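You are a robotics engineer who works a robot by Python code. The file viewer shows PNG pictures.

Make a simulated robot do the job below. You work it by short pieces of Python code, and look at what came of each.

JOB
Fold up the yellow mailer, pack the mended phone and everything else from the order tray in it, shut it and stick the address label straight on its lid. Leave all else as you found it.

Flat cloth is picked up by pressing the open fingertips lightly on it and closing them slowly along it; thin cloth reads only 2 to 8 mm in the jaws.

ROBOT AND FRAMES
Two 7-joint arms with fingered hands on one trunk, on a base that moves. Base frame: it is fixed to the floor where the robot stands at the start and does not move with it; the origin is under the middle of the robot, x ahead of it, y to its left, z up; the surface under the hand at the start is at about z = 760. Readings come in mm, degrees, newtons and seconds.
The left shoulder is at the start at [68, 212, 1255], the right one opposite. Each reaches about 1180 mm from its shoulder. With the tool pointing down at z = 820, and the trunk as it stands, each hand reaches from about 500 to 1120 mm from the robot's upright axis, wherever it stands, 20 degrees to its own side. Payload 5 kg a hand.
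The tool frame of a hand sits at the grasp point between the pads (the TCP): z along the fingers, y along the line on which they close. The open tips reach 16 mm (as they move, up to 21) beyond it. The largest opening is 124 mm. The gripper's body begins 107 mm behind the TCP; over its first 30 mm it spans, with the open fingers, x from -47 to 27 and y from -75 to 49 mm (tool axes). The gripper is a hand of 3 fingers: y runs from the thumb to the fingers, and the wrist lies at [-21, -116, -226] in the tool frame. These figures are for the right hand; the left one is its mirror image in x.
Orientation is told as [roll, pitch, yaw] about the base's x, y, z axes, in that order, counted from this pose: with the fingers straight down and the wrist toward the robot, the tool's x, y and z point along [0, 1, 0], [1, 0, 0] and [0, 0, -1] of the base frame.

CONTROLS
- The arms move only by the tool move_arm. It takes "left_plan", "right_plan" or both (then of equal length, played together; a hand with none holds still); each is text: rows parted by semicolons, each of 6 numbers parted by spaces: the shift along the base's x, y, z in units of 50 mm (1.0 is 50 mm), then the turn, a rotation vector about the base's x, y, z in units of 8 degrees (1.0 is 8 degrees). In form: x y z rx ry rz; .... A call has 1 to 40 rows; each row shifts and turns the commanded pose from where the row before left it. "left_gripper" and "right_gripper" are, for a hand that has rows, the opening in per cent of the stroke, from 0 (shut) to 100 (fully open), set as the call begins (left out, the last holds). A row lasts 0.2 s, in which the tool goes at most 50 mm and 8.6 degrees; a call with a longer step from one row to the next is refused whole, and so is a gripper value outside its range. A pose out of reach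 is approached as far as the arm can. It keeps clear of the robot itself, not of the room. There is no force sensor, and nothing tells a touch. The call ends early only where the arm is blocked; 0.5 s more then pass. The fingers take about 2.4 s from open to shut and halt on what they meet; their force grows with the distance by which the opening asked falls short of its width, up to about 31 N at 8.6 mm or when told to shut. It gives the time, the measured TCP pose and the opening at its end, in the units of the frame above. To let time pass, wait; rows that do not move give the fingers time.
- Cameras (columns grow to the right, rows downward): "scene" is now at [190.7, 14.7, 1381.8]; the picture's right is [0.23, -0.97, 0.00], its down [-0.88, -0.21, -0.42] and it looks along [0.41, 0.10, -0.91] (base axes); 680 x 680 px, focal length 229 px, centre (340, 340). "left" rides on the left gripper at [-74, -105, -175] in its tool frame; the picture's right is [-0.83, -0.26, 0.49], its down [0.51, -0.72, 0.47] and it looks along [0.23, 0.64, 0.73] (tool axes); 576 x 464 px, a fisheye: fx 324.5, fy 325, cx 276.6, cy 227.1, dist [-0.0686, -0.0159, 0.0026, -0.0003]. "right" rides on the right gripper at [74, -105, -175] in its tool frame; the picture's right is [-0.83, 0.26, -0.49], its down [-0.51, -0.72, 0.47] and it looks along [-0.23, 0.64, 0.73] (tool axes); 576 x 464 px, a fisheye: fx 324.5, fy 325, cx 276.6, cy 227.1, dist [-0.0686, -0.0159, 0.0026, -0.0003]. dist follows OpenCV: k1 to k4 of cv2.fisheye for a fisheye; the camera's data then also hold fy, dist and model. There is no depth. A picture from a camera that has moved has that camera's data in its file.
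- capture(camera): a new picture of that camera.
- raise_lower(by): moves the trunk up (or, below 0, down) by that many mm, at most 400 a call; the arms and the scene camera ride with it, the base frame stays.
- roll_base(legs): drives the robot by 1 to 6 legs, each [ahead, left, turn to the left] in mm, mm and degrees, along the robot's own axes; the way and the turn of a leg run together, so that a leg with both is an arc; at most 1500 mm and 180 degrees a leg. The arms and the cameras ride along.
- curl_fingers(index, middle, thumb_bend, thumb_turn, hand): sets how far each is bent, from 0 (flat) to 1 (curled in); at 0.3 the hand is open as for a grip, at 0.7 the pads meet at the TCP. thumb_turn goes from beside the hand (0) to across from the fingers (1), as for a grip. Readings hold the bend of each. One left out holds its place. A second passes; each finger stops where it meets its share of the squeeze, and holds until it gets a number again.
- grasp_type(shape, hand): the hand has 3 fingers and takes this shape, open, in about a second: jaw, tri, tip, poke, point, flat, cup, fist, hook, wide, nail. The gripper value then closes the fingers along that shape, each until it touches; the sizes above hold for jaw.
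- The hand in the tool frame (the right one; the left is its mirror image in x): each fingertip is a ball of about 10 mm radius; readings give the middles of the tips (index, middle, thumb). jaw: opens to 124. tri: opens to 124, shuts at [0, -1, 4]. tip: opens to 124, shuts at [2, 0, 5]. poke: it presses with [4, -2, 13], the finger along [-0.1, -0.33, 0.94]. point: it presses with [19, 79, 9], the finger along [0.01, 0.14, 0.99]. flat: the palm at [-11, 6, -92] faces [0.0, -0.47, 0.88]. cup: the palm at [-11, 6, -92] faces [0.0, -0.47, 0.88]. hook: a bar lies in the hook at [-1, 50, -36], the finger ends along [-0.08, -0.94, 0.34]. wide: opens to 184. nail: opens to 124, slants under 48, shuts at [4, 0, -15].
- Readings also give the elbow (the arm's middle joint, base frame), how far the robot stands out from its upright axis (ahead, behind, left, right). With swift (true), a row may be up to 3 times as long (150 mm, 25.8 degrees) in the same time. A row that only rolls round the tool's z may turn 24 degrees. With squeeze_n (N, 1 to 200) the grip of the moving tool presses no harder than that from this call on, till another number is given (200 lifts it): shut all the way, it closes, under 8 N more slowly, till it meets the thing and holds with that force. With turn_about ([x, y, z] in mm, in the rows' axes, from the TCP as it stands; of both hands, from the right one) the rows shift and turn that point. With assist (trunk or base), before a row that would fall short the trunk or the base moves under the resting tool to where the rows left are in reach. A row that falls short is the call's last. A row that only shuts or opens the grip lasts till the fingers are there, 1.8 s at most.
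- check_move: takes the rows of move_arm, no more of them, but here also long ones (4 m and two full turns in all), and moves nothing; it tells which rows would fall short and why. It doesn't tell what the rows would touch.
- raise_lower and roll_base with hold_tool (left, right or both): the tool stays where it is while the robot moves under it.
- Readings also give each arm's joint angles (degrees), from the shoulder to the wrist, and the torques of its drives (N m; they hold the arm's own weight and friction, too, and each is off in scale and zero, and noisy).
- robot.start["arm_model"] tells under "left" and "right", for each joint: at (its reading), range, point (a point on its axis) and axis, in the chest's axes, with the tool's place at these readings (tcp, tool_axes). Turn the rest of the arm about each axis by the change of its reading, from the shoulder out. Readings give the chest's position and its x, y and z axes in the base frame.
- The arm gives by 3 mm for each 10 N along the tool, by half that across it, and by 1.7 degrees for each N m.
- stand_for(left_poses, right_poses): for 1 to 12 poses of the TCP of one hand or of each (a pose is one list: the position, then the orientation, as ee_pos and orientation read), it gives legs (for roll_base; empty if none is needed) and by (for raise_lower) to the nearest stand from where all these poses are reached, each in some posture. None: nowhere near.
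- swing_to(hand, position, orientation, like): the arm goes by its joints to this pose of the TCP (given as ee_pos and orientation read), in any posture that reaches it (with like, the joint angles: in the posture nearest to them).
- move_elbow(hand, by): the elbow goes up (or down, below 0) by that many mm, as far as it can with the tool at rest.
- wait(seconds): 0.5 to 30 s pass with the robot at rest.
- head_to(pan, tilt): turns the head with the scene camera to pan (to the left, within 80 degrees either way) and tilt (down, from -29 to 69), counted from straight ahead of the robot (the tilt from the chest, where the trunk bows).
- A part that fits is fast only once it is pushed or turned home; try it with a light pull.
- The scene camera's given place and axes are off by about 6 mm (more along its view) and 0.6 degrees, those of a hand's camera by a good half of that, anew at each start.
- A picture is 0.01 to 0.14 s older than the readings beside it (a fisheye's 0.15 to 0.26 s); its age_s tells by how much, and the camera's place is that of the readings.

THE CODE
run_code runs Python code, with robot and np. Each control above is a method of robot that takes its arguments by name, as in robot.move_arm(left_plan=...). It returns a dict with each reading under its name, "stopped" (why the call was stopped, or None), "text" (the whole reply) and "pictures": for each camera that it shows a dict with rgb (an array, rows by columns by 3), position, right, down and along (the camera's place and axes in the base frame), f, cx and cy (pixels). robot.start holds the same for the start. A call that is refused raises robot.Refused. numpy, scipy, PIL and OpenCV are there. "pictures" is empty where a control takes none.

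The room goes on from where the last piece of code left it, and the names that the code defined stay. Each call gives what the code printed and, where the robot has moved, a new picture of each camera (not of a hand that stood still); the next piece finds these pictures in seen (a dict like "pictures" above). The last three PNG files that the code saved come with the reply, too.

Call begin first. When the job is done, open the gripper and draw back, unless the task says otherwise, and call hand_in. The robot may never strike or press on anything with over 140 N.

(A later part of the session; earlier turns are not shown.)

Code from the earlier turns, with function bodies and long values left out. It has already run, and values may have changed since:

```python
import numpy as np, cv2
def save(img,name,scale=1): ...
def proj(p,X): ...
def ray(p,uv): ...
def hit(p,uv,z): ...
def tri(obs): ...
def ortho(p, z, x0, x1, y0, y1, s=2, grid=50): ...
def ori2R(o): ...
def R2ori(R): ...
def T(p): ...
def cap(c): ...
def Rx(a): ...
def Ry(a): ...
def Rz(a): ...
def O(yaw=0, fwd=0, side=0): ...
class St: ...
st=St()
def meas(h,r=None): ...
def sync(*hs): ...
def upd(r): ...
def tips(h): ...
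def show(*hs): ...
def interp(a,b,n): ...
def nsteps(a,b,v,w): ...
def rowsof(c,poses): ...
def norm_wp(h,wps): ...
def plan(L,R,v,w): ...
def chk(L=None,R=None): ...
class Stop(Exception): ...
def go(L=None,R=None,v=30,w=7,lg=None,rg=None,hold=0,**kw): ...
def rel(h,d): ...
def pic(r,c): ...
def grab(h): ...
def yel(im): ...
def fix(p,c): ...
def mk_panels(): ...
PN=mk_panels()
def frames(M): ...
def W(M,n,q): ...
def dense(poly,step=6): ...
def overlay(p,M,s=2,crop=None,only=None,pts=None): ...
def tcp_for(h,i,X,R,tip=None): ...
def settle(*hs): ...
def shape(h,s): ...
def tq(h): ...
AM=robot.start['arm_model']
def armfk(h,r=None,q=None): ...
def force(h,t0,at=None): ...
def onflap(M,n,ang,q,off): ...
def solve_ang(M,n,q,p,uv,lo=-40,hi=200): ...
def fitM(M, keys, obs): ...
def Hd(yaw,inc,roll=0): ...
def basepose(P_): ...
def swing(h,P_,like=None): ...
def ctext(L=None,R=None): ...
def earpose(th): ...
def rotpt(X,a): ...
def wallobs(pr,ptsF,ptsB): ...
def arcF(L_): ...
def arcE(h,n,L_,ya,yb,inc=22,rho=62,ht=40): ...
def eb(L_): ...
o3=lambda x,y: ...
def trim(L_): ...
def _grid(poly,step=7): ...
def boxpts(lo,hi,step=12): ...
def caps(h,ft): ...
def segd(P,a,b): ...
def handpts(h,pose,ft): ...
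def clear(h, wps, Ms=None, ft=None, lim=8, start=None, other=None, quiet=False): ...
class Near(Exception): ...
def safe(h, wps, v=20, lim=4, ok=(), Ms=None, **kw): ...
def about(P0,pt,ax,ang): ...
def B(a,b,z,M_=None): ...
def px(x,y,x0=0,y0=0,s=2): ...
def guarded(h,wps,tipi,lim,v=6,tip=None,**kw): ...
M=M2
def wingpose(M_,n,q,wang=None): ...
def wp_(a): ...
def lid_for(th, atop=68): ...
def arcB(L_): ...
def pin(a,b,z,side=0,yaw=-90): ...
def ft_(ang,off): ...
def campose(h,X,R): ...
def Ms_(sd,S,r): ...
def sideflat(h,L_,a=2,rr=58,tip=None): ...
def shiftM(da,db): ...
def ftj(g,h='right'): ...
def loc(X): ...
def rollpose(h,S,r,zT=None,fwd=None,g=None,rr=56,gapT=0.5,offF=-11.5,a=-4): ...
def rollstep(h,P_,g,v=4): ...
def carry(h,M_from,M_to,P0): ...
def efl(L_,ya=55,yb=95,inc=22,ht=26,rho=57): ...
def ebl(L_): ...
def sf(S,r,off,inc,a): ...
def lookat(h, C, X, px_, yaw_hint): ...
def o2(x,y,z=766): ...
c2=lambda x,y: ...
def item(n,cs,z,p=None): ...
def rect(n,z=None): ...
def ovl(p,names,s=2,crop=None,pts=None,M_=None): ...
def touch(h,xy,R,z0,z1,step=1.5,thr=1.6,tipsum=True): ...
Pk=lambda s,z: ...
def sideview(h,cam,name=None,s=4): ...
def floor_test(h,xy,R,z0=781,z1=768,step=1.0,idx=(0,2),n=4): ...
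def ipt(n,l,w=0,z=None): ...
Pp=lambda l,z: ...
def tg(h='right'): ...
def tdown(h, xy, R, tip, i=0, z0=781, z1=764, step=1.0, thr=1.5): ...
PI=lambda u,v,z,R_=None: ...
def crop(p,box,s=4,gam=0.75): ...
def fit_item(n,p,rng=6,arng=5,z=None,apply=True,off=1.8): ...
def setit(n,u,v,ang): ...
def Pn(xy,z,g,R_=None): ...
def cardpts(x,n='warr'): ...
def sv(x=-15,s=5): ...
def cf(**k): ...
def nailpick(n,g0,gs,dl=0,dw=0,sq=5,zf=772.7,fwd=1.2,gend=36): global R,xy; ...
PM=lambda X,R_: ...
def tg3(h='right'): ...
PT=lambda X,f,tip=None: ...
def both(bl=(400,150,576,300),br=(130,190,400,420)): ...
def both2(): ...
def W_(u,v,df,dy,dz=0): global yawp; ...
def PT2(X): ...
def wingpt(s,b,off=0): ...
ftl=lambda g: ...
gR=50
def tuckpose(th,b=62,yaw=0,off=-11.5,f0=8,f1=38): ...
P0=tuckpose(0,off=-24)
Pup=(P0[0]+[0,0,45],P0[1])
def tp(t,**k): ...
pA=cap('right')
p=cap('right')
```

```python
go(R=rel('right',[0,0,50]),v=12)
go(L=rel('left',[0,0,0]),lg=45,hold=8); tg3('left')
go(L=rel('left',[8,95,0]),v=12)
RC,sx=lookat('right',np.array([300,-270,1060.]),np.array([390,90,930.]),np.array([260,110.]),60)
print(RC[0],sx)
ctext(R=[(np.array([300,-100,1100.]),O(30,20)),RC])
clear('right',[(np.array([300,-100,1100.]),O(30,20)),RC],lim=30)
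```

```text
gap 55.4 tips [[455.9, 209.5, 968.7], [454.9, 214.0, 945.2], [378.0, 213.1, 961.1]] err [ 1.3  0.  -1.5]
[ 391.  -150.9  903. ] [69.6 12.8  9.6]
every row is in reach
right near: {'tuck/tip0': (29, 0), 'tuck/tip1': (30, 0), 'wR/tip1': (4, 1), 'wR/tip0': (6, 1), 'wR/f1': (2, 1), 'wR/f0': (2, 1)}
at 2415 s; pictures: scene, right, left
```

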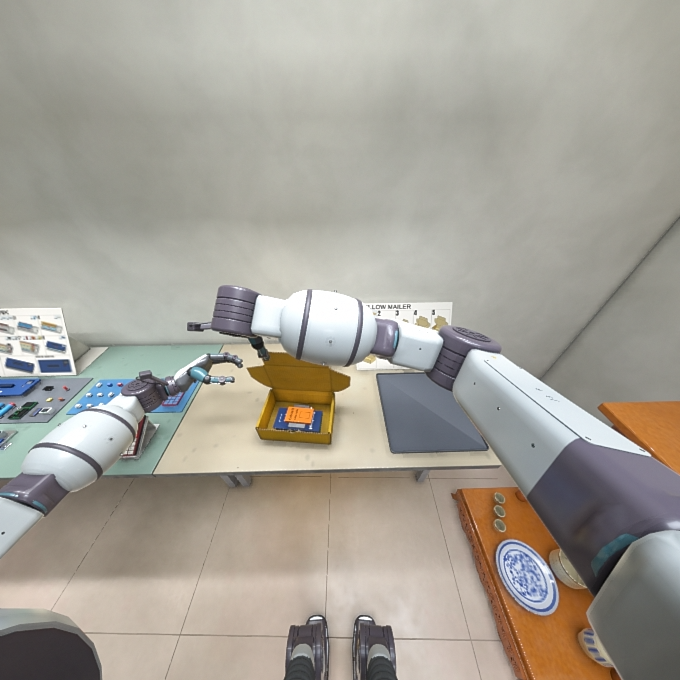

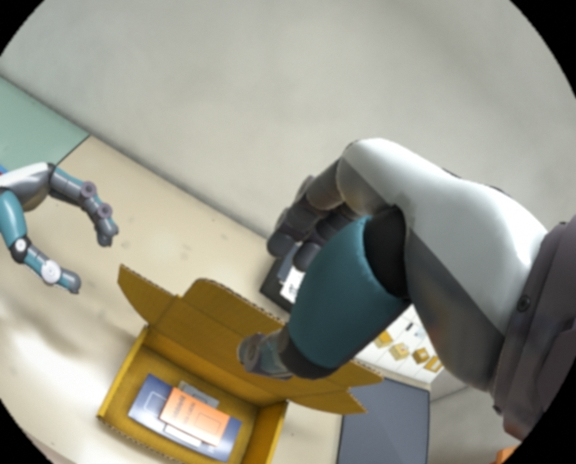

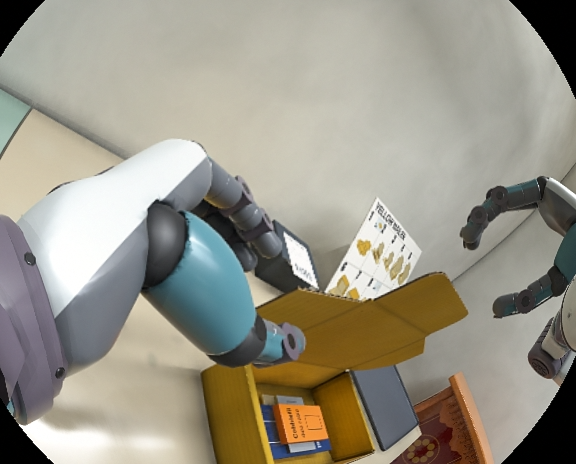

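```python
from scipy import ndimage as ndi
from scipy.optimize import least_squares
def ymask(p,s=2):
    im=cv2.resize(p['rgb'],None,fx=s,fy=s,interpolation=cv2.INTER_CUBIC); im=cv2.GaussianBlur(im,(0,0),0.8)
    hsv=cv2.cvtColor(im,cv2.COLOR_RGB2HSV); m=(hsv[...,0]>=14)&(hsv[...,0]<=33)&(hsv[...,1]>135)&(hsv[...,2]>30)
    m=cv2.morphologyEx(m.astype(np.uint8),cv2.MORPH_CLOSE,np.ones((3,3),np.uint8))
    return m>0
OUTER=['base','F','B','SL','SR','PL','PR','lid','tuck','wL','wR']
EP={n:dense(PN[n]['poly'],5) for n in PN}
def autofit(ps,keys,M_=None,apply=True,names=OUTER,scales=(14,6,3,2),verbose=True,prior=60):
    M_=M if M_ is None else M_; M2=dict(M_); s=2; SD=[]
    for p in ps:
        m=ymask(p,s); SD.append((ndi.distance_transform_edt(~m)-ndi.distance_transform_edt(m))/s)
    x0=np.array([float(M_.get(k,0)) for k in keys]); x=x0.copy()
    for sc in scales:
        M2.update(zip(keys,x)); Fr=frames(M2); sel=[]
        for p,sd in zip(ps,SD):
            mk=np.zeros(sd.shape,np.uint8); UV={}
            for n in names:
                uv=(proj(p,EP[n]@Fr[n][0].T+Fr[n][1])+.5)*s-.5; UV[n]=uv
                if np.abs(uv).max()<5000: cv2.fillPoly(mk,[np.round(uv).astype(np.int32)],1)
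            mk=cv2.morphologyEx(mk,cv2.MORPH_CLOSE,np.ones((5,5),np.uint8))
            dt=ndi.distance_transform_edt(mk); q={}
            for n in names:
                uv=UV[n]; ok=(uv[:,0]>4)&(uv[:,1]>4)&(uv[:,0]<sd.shape[1]-5)&(uv[:,1]<sd.shape[0]-5)
                i=np.where(ok)[0]; i=i[dt[np.round(uv[i,1]).astype(int),np.round(uv[i,0]).astype(int)]<2.1]
                if len(i): q[n]=EP[n][i]
            sel.append(q)
        def res(x_,pri=True):
            M2.update(zip(keys,x_)); Fr=frames(M2); out=[]
            for p,sd,q in zip(ps,SD,sel):
                if not q: continue
                X=np.vstack([q[n]@Fr[n][0].T+Fr[n][1] for n in q]); uv=(proj(p,X)+.5)*s-.5
                d=ndi.map_coordinates(sd,[uv[:,1],uv[:,0]],order=1,mode='nearest')
                out.append(d*np.linalg.norm(X-p['position'],axis=1)/p['f'])
            return np.concatenate(out+([(x_-x0)/prior*sc] if pri else []))
        x=least_squares(res,x,loss='arctan',f_scale=sc*1.5,diff_step=None,x_scale=1.0,jac=lambda x_:np.array([(res(x_+e*0.3)-res(x_-e*0.3))/0.6 for e in np.eye(len(x_))]).T,max_nfev=25).x
    r=res(x,False); M2.update(zip(keys,[round(float(v),1) for v in x]))
    if verbose: print({k:M2[k] for k in keys},'inl',round(float((abs(r)<3).mean()),2),'med',round(float(np.median(abs(r))),2))
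    if apply: M_.update({k:M2[k] for k in keys})
    return M2
M.update(u=348,v=95,yaw=-6,lid=15,tuck=7)
RC,sx=lookat('right',np.array([280,-330,1070.]),np.array([390,90,930.]),np.array([260,110.]),60)
safe('right',[(np.array([280,-150,1100.]),O(35,20)),RC],v=25,lim=15)
ps=[cap(c) for c in ('scene','left','right')]
autofit(ps,['u','v','yaw','lid','tuck','wL','wR'])
save(overlay(ps[0],M,s=5,crop=(200,320,380,470)),'a.png',1); save(overlay(ps[1],M,s=3,crop=(180,230,490,464)),'b.png',1); save(overlay(ps[2],M,s=3,crop=(100,0,420,240)),'c.png',1)
```

```text
{'u': 350.8, 'v': 95.8, 'yaw': -4.3, 'lid': 11.4, 'tuck': 2.5, 'wL': -4.8, 'wR': 8.7} inl 0.82 med 1.51
at 2421 s; pictures: scene, right, a.png, b.png, c.png
```

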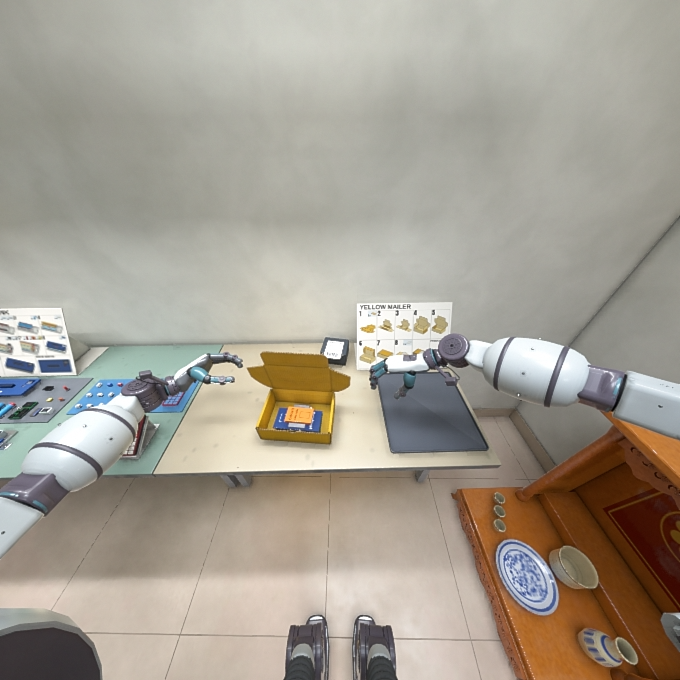

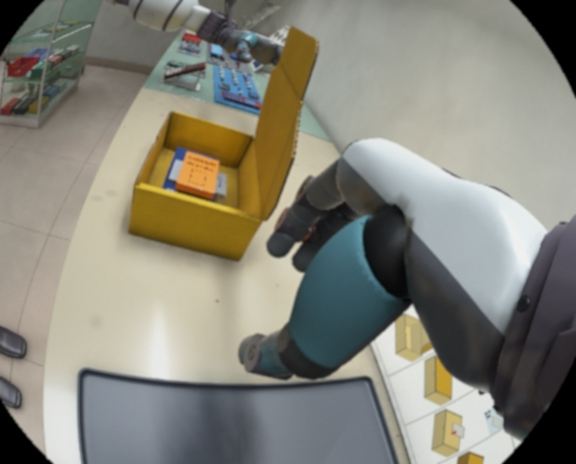

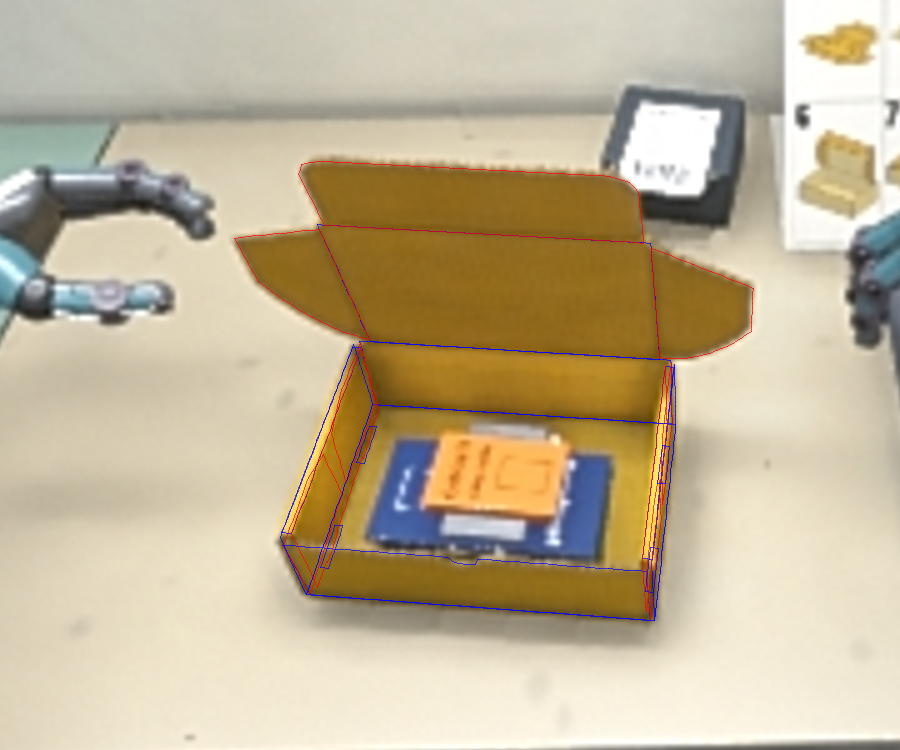

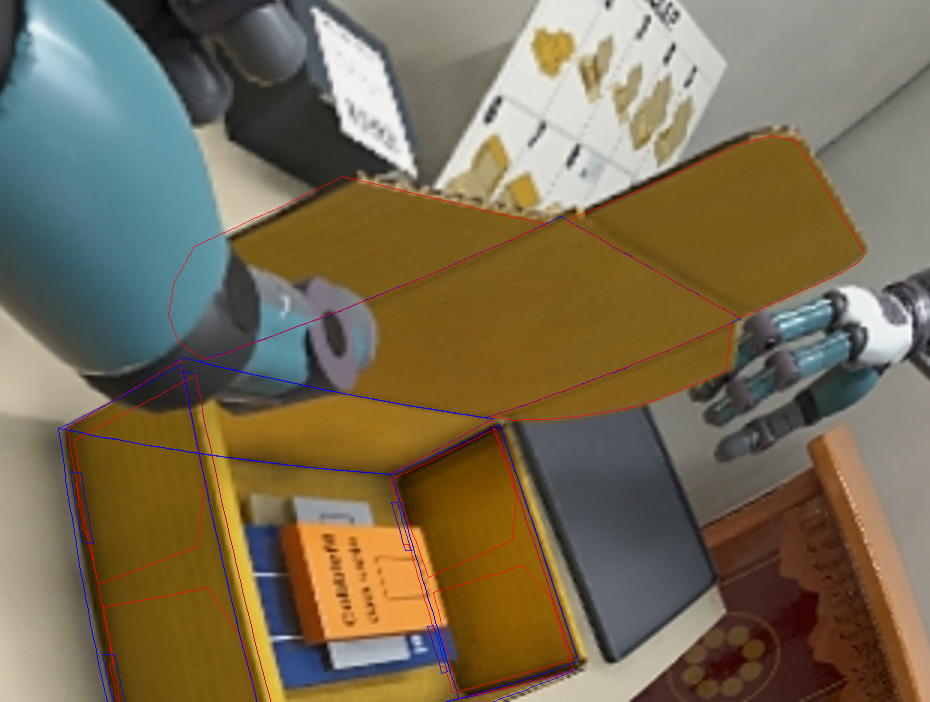

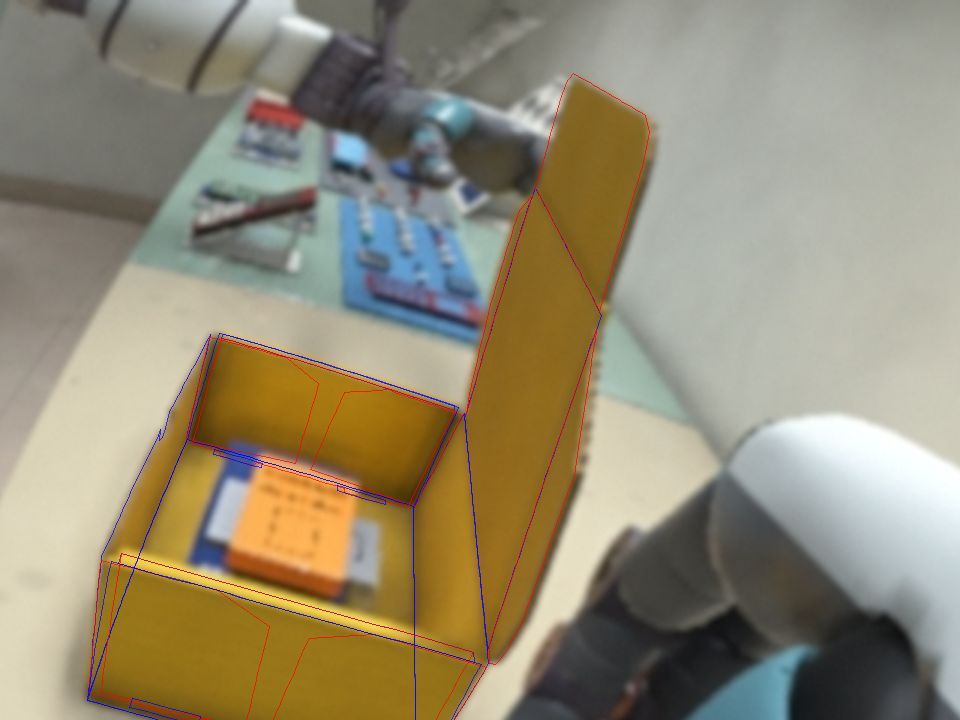

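```python
print([ (round(a),round(b)) for a,b in AM['left']['range']])
def tkpinch(lid,th,lead,b=0,r=52,M_=None,tipz=4.5):
    M2=dict(M_ or M,lid=lid,tuck=th); X=W(M2,'tuck',(310.5+r,b,-1.0))
    R_=O(M2['yaw'],M2['B']-90+lid+th+lead); return (X-R_[:,2]*tipz,R_),M2
sched=[(11.4,2.5,0),(11,8,6),(10,15,9),(9,25,9),(8,35,8),(7,45,6),(6,55,4),(5,65,2),(4,75,0),(3,85,-3),(3,95,-6),(3,105,-10)]
PP=[tkpinch(*q) for q in sched]
P1=PP[0][0]; P1up=(P1[0]-P1[1][:,2]*50,P1[1])
app=[(np.array([380,330,1060.]),O(-5,10,-45)),(np.array([380,200,1120.]),O(-5,10,-10)),P1up]
ctext(L=app+[q[0] for q in PP])
clear('left',app+[P1],lim=12)
clear('left',[q[0] for q in PP],Ms=[q[1] for q in PP],ft=ftl(0),lim=25)
```

```text
[(-66, 170), (-23, 147), (-147, 147), (2, 144), (-164, 164), (-115, 115), (-172, 172)]
every row is in reach
left near: {}
left near: {'tuck/f0': (5, 3), 'tuck/tip0': (0, 9), 'tuck/f1': (13, 4), 'tuck/tip1': (1, 11), 'tuck/th': (2, 11), 'tuck/tip2': (-1, 11)}
at 2421 s; pictures: scene
```

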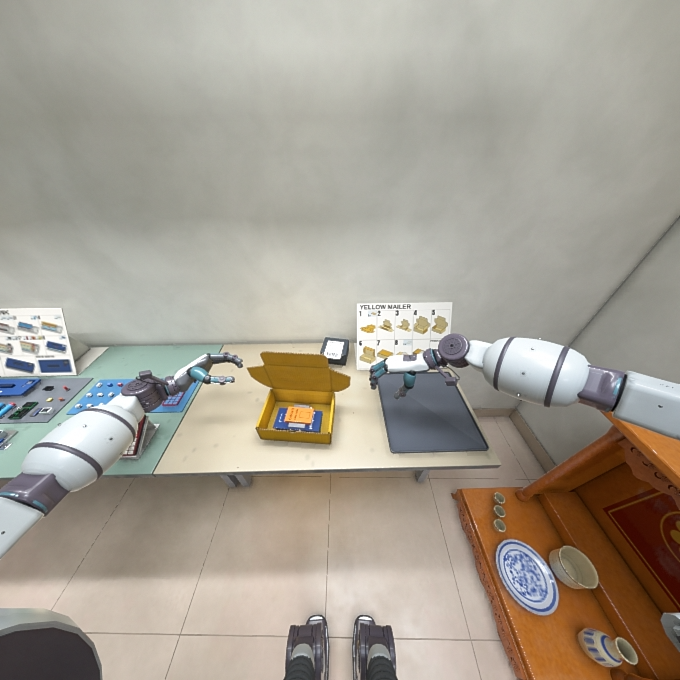

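```python
RC,sx=lookat('right',np.array([290,-330,1060.]),np.array([390,90,970.]),np.array([250,120.]),60)
safe('right',[RC],v=20,lim=15)
PP=[tkpinch(*q,r=55) for q in sched]; P1=PP[0][0]
safe('left',app,v=22,lim=8,lg=30)
go(L=P1,v=8,hold=1); tg3('left'); show('left')
p=cap('right'); save(overlay(p,M,s=3,crop=(100,0,420,260),pts=tips('left')),'a.png',1)
go(L=rel('left',[0,0,0]),lg=0,squeeze_n=200,hold=7); tg3('left')
p=cap('right'); save(overlay(p,M,s=3,crop=(100,0,420,260),pts=tips('left')),'b.png',1)
```

```text
gap 38.5 tips [[428.9, 81.7, 1050.8], [428.8, 104.4, 1049.0], [371.3, 93.7, 1040.7]] err [-0.8 -0.5 -1. ]
left pos [ 400.    91.6 1049.4] err [-0.8 -0.5 -1. ] rerr [-0.1  0.3  0.4] gap 38.5 tips [[428.9, 81.7, 1050.8], [428.8, 104.4, 1049.0], [371.3, 93.7, 1040.7]] q [50.6, 47.3, -50.7, 125.3, 24.6, -80.7, 56.6] elb [  24.1  491.1 1133.4]
  gap 0.0 tips [[406.3, 84.7, 1046.5], [409.7, 107.0, 1046.1], [390.0, 93.9, 1045.0]] err [-0.6 -0.4 -1.1]
at 2431 s; pictures: scene, right, left, a.png, b.png
```

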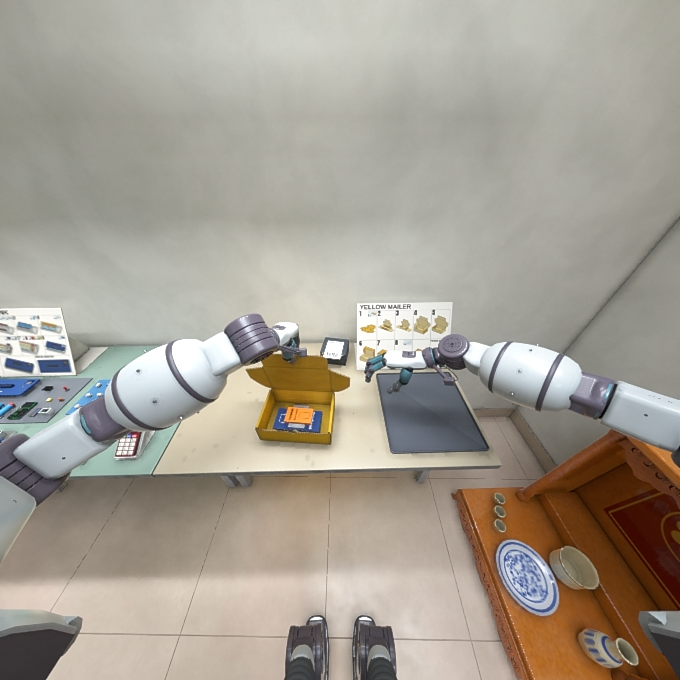

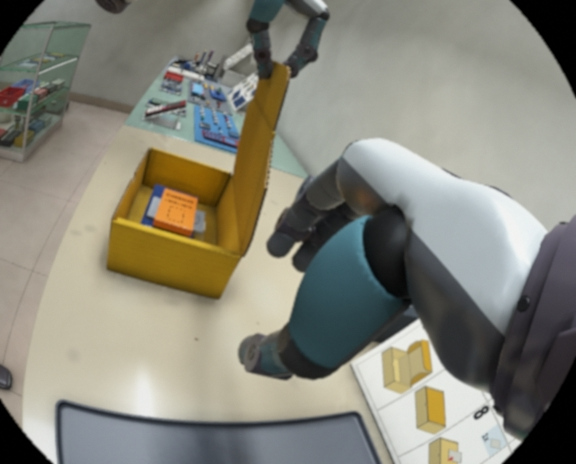

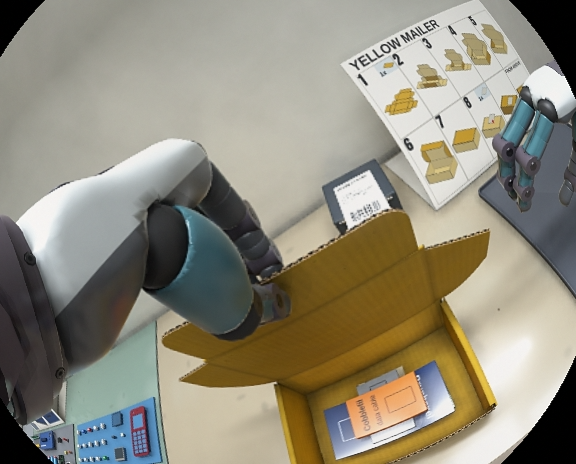

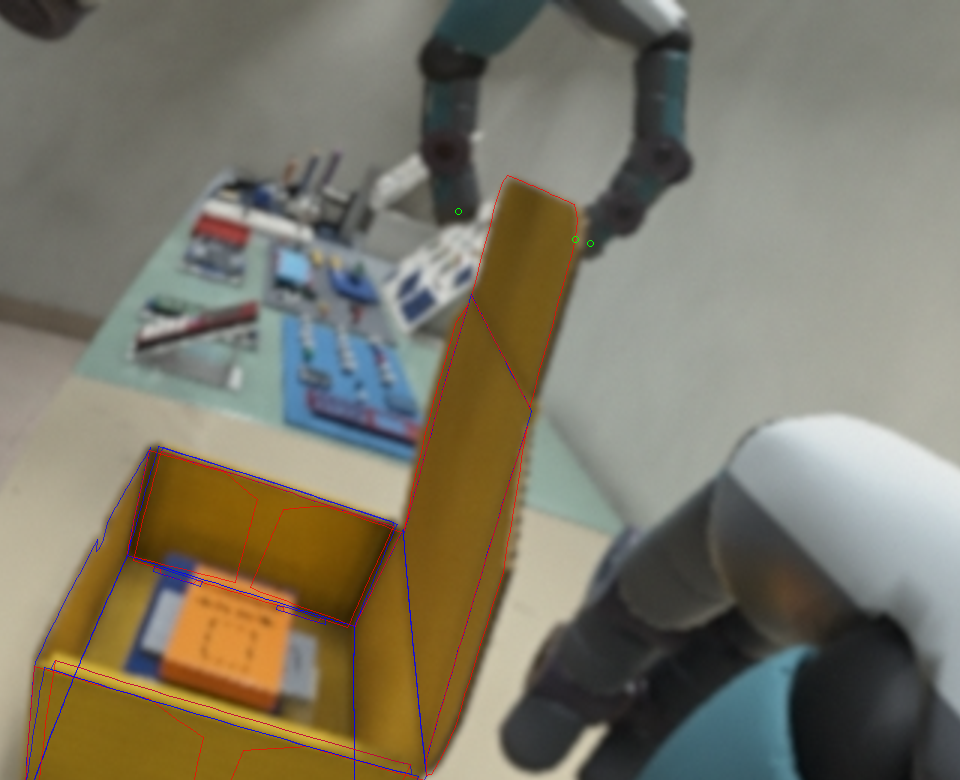

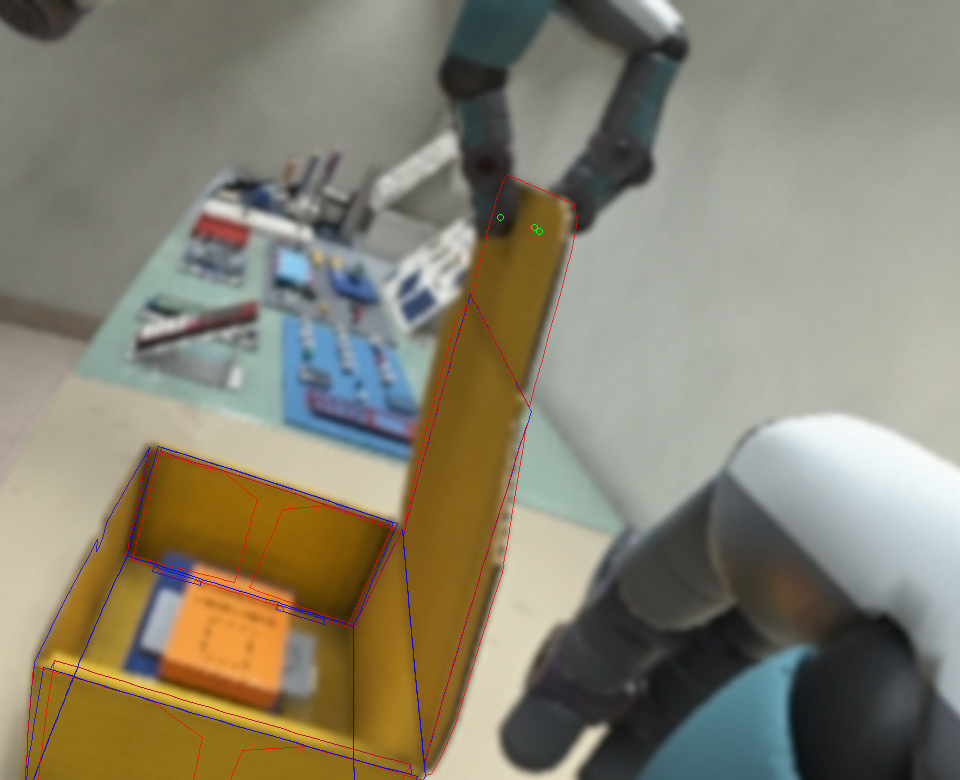

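```python
def look(keys,cams=('scene','left','right'),apply=False,M_=None):
    ps=[cap(c) for c in cams]; M2=autofit(ps,keys,M_=M_,apply=apply); return ps,M2
ps,M2=look(['lid','tuck'])
q1=tkpinch(11,10,12,r=55); q2=tkpinch(11,15,16,r=55)
go(L=[q1[0],q2[0]],v=3,w=2.5,hold=2); tg3('left')
ps,M2=look(['u','v','yaw','lid','tuck'],M_=q2[1])
save(overlay(ps[2],M2,s=3,crop=(100,0,420,300),pts=tips('left')),'b.png',1)
```

```text
{'lid': 13.6, 'tuck': 0.3} inl 0.81 med 1.58
  gap 0.0 tips [[397.0, 86.3, 1045.6], [399.3, 110.1, 1044.2], [383.5, 95.2, 1036.5]] err [ 0.9 -0.3 -2.2]
{'u': 352.5, 'v': 96.8, 'yaw': -2.7, 'lid': 14.5, 'tuck': 8.5} inl 0.78 med 1.41
at 2434 s; pictures: scene, left, b.png
```

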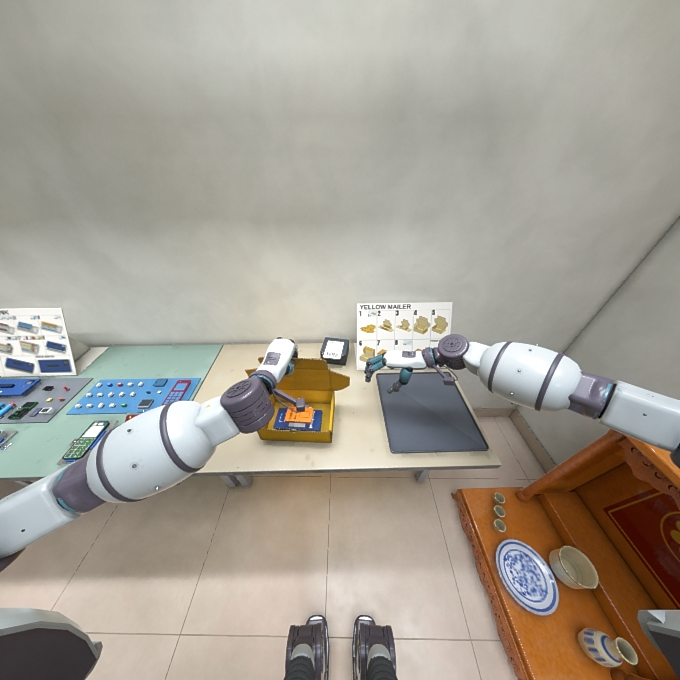

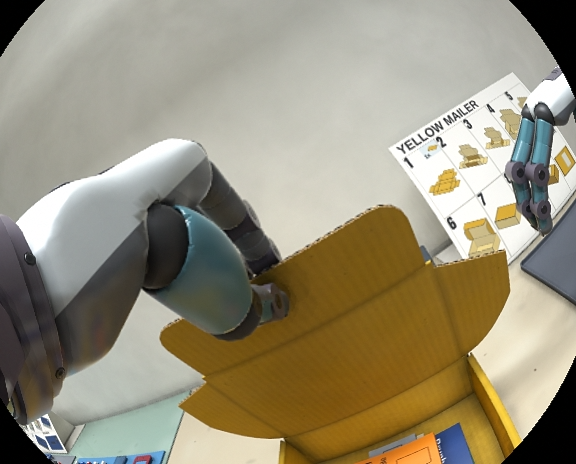

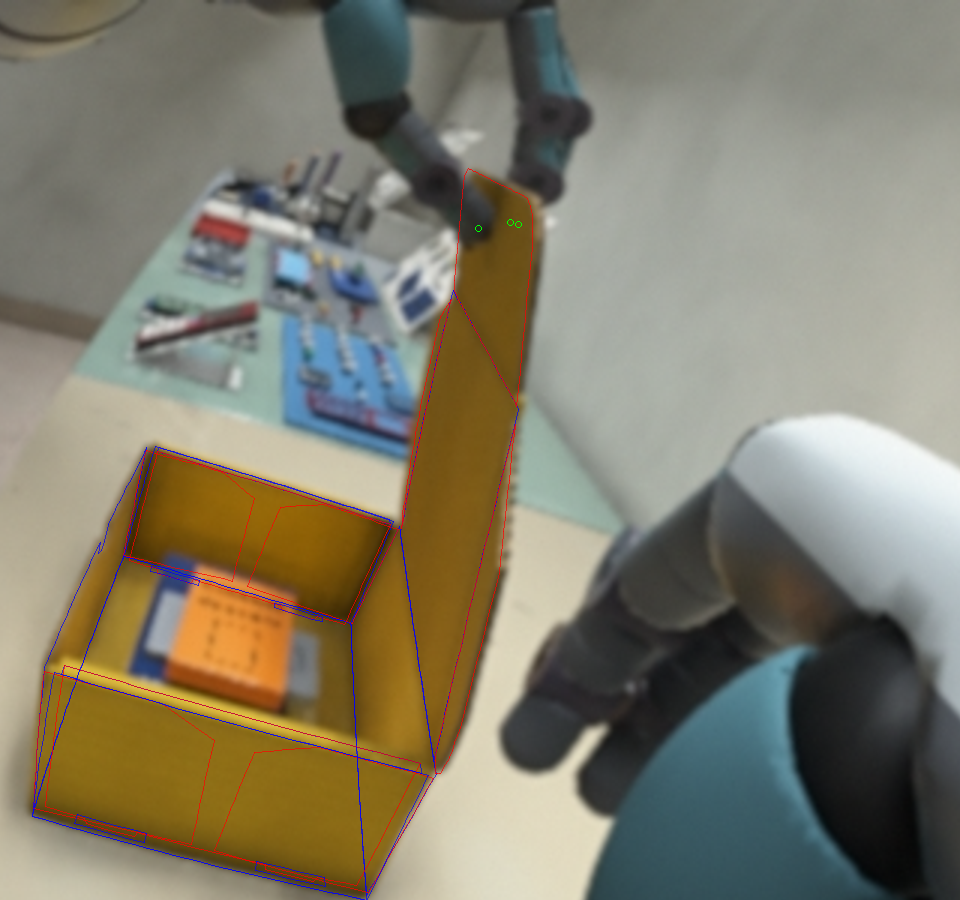

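```python
M.update(u=351.8,v=96.4,yaw=-3.3)
Q=[tkpinch(*q,r=55) for q in ((10.5,23,13),(10,31,11),(9,40,9),(8,50,7))]
for q in Q:
    go(L=q[0],v=3,w=2.5,hold=0); tg3('left')
go(L=rel('left',[0,0,0]),hold=1)
ps,M2=look(['u','v','yaw','lid','tuck'],M_=Q[-1][1])
save(overlay(ps[2],M2,s=3,crop=(100,0,420,300),pts=tips('left')),'b.png',1)
```

```text
gap 0.0 tips [[391.2, 87.3, 1045.0], [393.0, 112.7, 1044.4], [378.2, 95.9, 1034.8]] err [-0.6 -1.  -0.2]
  gap 0.0 tips [[388.3, 88.4, 1040.4], [389.5, 113.6, 1039.2], [375.8, 97.6, 1028.3]] err [ 1.  -0.3 -2.1]
  gap 0.0 tips [[381.2, 89.4, 1039.2], [382.6, 114.6, 1038.0], [370.0, 98.6, 1025.7]] err [-2.3  0.5  0.9]
  gap 0.0 tips [[377.8, 89.4, 1035.8], [379.7, 112.4, 1034.5], [368.7, 98.6, 1021.1]] err [-1.9  0.2  3.4]
{'u': 368.6, 'v': 97.2, 'yaw': -1.3, 'lid': 21.5, 'tuck': 20.1} inl 0.69 med 1.95
at 2438 s; pictures: scene, left, b.png
```

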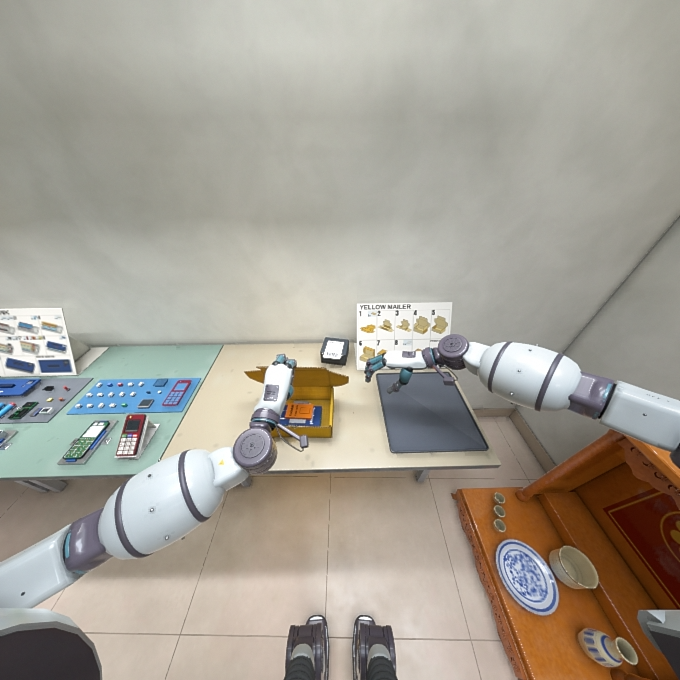

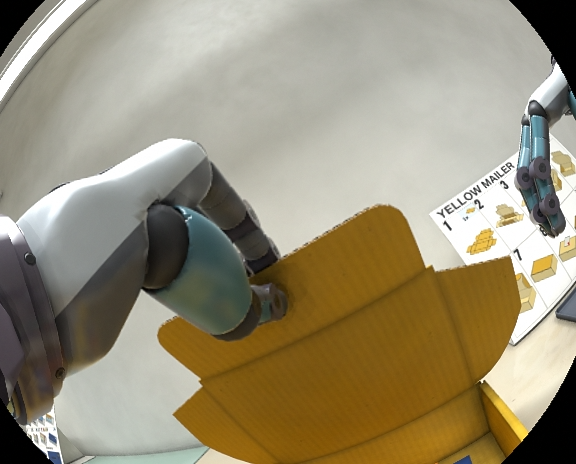

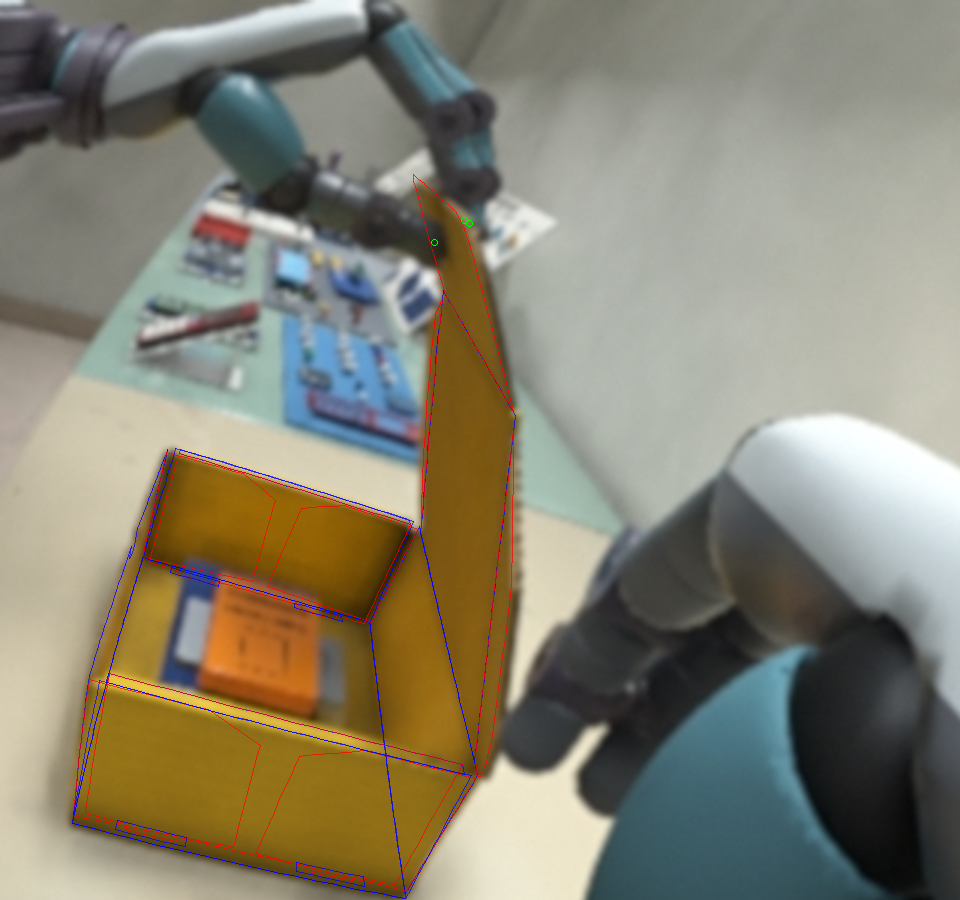

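```python
M.update(u=368.6,v=97.2,yaw=-1.6)
def tk2(psi,th,lead,r=53,b=0,dth=0):
    d=np.degrees(np.arctan2(r*np.sin(np.radians(th+dth)),154.5+r*np.cos(np.radians(th+dth))))
    return tkpinch(psi-d+90-M['B'],th,lead,r=r,b=b)
q=tk2(22,36,8); print(q[0][0],st.cmd['left'][0], q[1]['lid'])
Q=[tk2(*a) for a in ((20,34,8),(14,33,8),(8,33,8))]
go(L=[q[0] for q in Q],v=4,w=2.5,hold=1); tg3('left')
ps,M2=look(['u','v','yaw','lid','tuck'],M_=dict(Q[-1][1],tuck=22))
Q=[tk2(*a) for a in ((7,42,6),(7,50,4),(7.5,58,3))]
for q in Q:
    go(L=q[0],v=3,w=2.5,hold=0); tg3('left')
go(L=rel('left',[0,0,0]),hold=1)
ps,M2=look(['u','v','yaw','lid','tuck'],M_=dict(Q[-1][1],tuck=48))
save(overlay(ps[2],M2,s=3,crop=(100,0,420,300),pts=tips('left')),'b.png',1)
```

```text
[ 373.7   97.1 1027.4] [ 372.9   95.2 1027.3] 16.030860842116027
  gap 0.8 tips [[429.5, 89.7, 1043.1], [430.4, 107.9, 1042.1], [415.9, 94.5, 1034.0]] err [-0.2 -1.6 -0.3]
{'u': 390.4, 'v': 97.1, 'yaw': -2.0, 'lid': 15.2, 'tuck': 14.2} inl 0.68 med 1.93
  gap 0.9 tips [[432.3, 90.4, 1042.8], [433.3, 108.7, 1041.8], [419.3, 95.3, 1032.7]] err [-1.  -0.7  2.3]
  gap 0.9 tips [[431.7, 89.7, 1039.9], [432.8, 107.9, 1038.9], [419.5, 94.4, 1028.9]] err [-1.6 -1.5  3.2]
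  gap 0.8 tips [[431.1, 83.7, 1034.5], [429.9, 108.2, 1033.6], [417.5, 93.9, 1022.3]] err [-1.6 -2.   2.2]
{'u': 431.3, 'v': 93.1, 'yaw': 4.6, 'lid': 24.5, 'tuck': 19.3} inl 0.67 med 1.75
at 2447 s; pictures: scene, left, b.png
```

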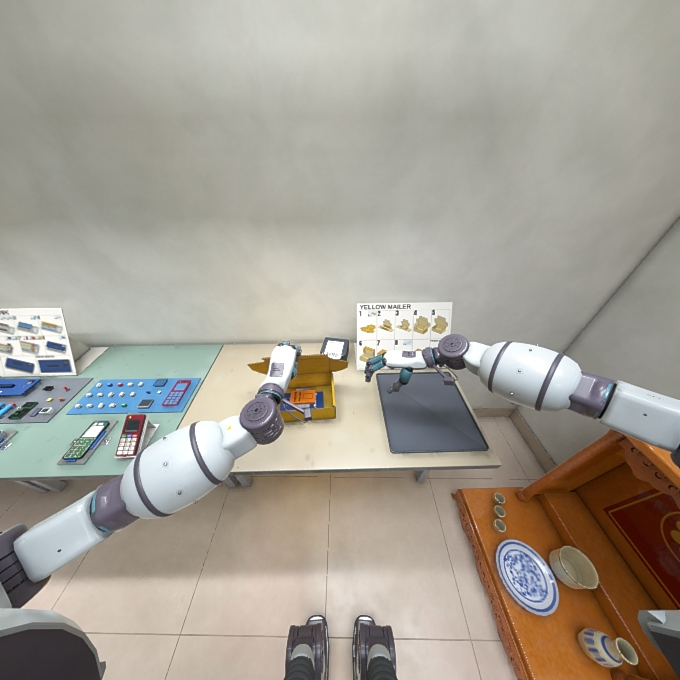

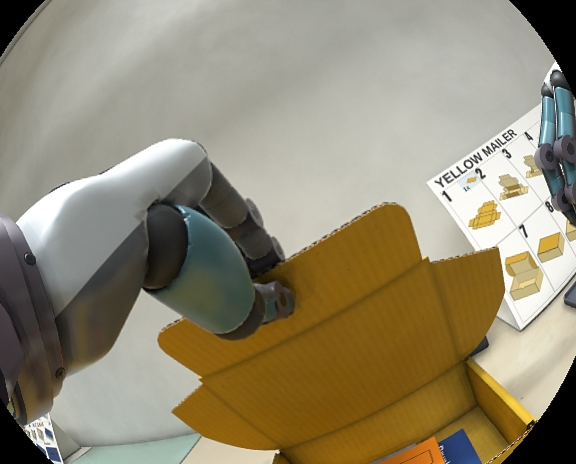

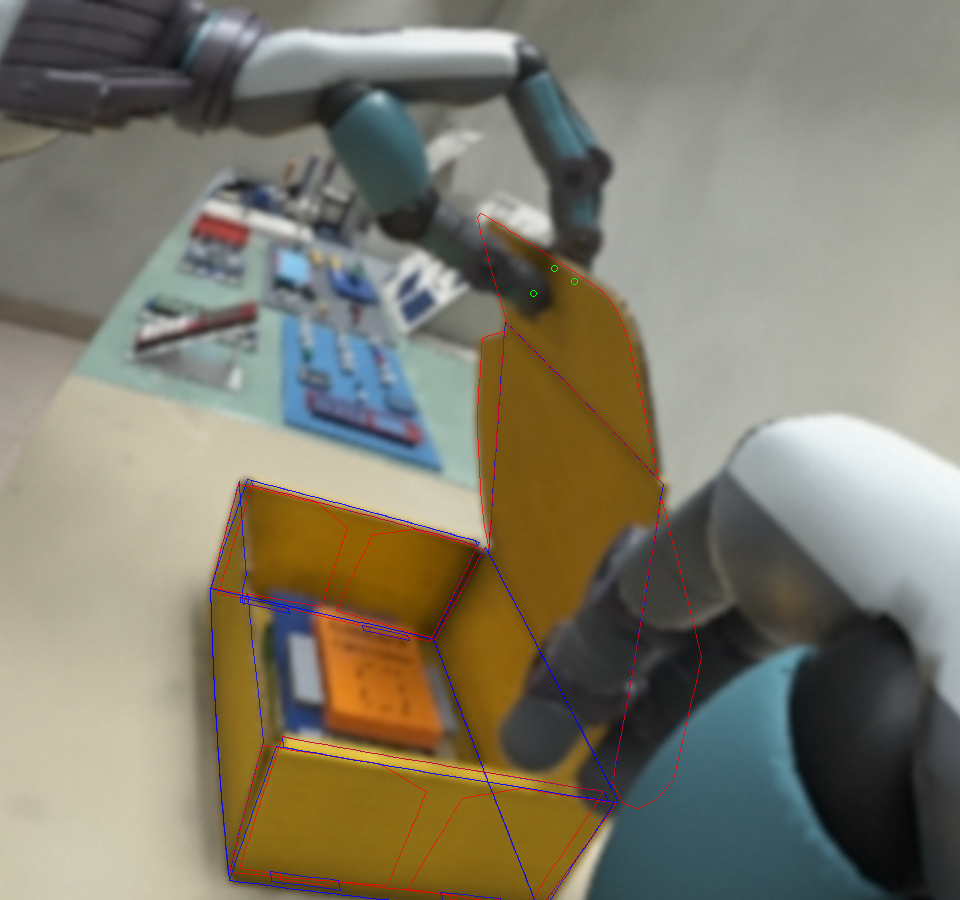

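```python
M.update({k:M2[k] for k in ('u','v','yaw','lid','tuck')})
ps,M2=look(['u','v','yaw','lid','tuck','wL','wR','pitch'],apply=False)
G=lambda z,s=-1,a=-25:(B(a,s*120.0,z),O(-s*90+M['yaw'],0))
go(R=rel('right',[0,0,0]),rg=27,hold=4)
clear('right',[(np.array([360,-120,900.]),O(85,5)),G(875),G(812)],lim=15)
safe('right',[(np.array([360,-120,900.]),O(85,5)),G(875)],v=15,lim=8,hold=1); tg3()
ps,M2=look(['u','v','yaw','lid','tuck','wL','wR'],apply=False)
save(overlay(ps[2],M2,s=2,pts=tips('right')),'b.png',1)
```

```text
{'u': 430.6, 'v': 92.9, 'yaw': 4.5, 'lid': 26.2, 'tuck': 16.8, 'wL': -5.3, 'wR': 3.3, 'pitch': 1.2} inl 0.68 med 1.71
right near: {'tuck/palm': (3, 1), 'lid/palm': (13, 1), 'PR/tip0': (11, 2), 'IR/tip0': (11, 2), 'PR/tip1': (11, 2), 'IR/tip1': (11, 2), 'eFR/tip0': (14, 2), 'SR/tip2': (13, 2), 'PR/tip2': (13, 2), 'eFR/tip1': (15, 2), 'wR/wrist': (8, 2)}
Traceback (most recent call last):
  File "code274", line 6, in <module>
    safe('right',[(np.array([360,-120,900.]),O(85,5)),G(875)],v=15,lim=8,hold=1); tg3()
    ~~~~^^^^^^^^^^^^^^^^^^^^^^^^^^^^^^^^^^^^^^^^^^^^^^^^^^^^^^^^^^^^^^^^^^^^^^^^
Near: {('tuck', 'palm'): (3, 1)}
at 2449 s; pictures: scene, right
```

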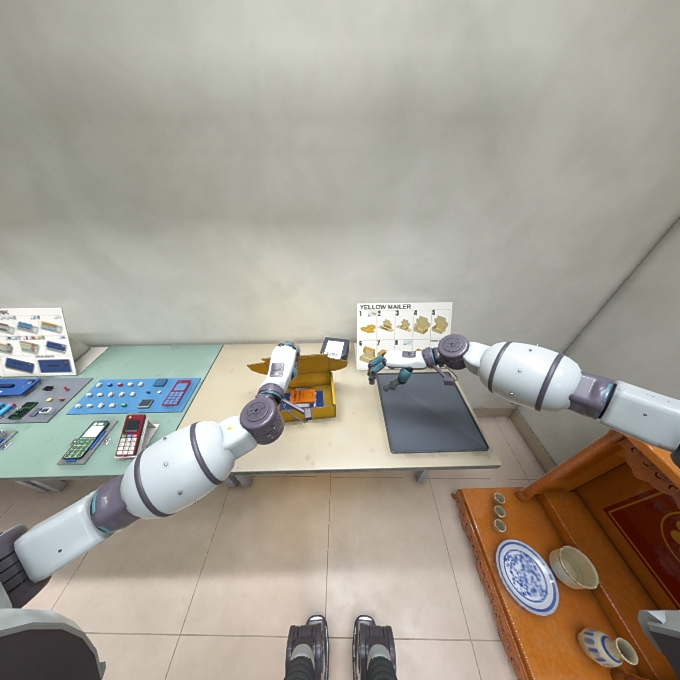

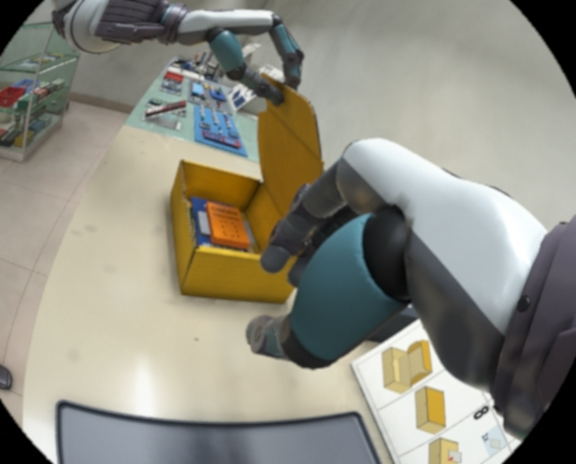

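```python
G=lambda z,s=-1,a=-22,t=10:(B(a,s*120.0,z),O(-s*90+M['yaw'],0,s*t))
clear('right',[(np.array([360,-120,880.]),O(90,3,-10)),G(868),G(812)],lim=15)
safe('right',[(np.array([360,-120,880.]),O(90,3,-10)),G(868)],v=15,lim=8,hold=1); tg3()
ps,M2=look(['u','v','yaw','lid','tuck','wL','wR'],apply=False)
save(overlay(ps[2],M2,s=2,pts=tips('right')),'b.png',1)
```

```text
right near: {'SR/tip0': (14, 1), 'PR/tip0': (11, 2), 'IR/tip0': (11, 2), 'eFR/tip0': (14, 2), 'PR/tip1': (12, 2), 'IR/tip1': (11, 2), 'SR/tip2': (13, 2), 'PR/tip2': (13, 2), 'eFR/tip1': (15, 2)}
  gap 34.1 tips [[405.7, -3.6, 862.6], [429.8, -1.1, 868.4], [418.4, -56.0, 866.7]] err [-3.3  0.1  1.5]
{'u': 437.0, 'v': 96.8, 'yaw': 3.2, 'lid': 26.5, 'tuck': 17.9, 'wL': -4.2, 'wR': 7.9} inl 0.55 med 2.56
at 2453 s; pictures: scene, right, b.png
```

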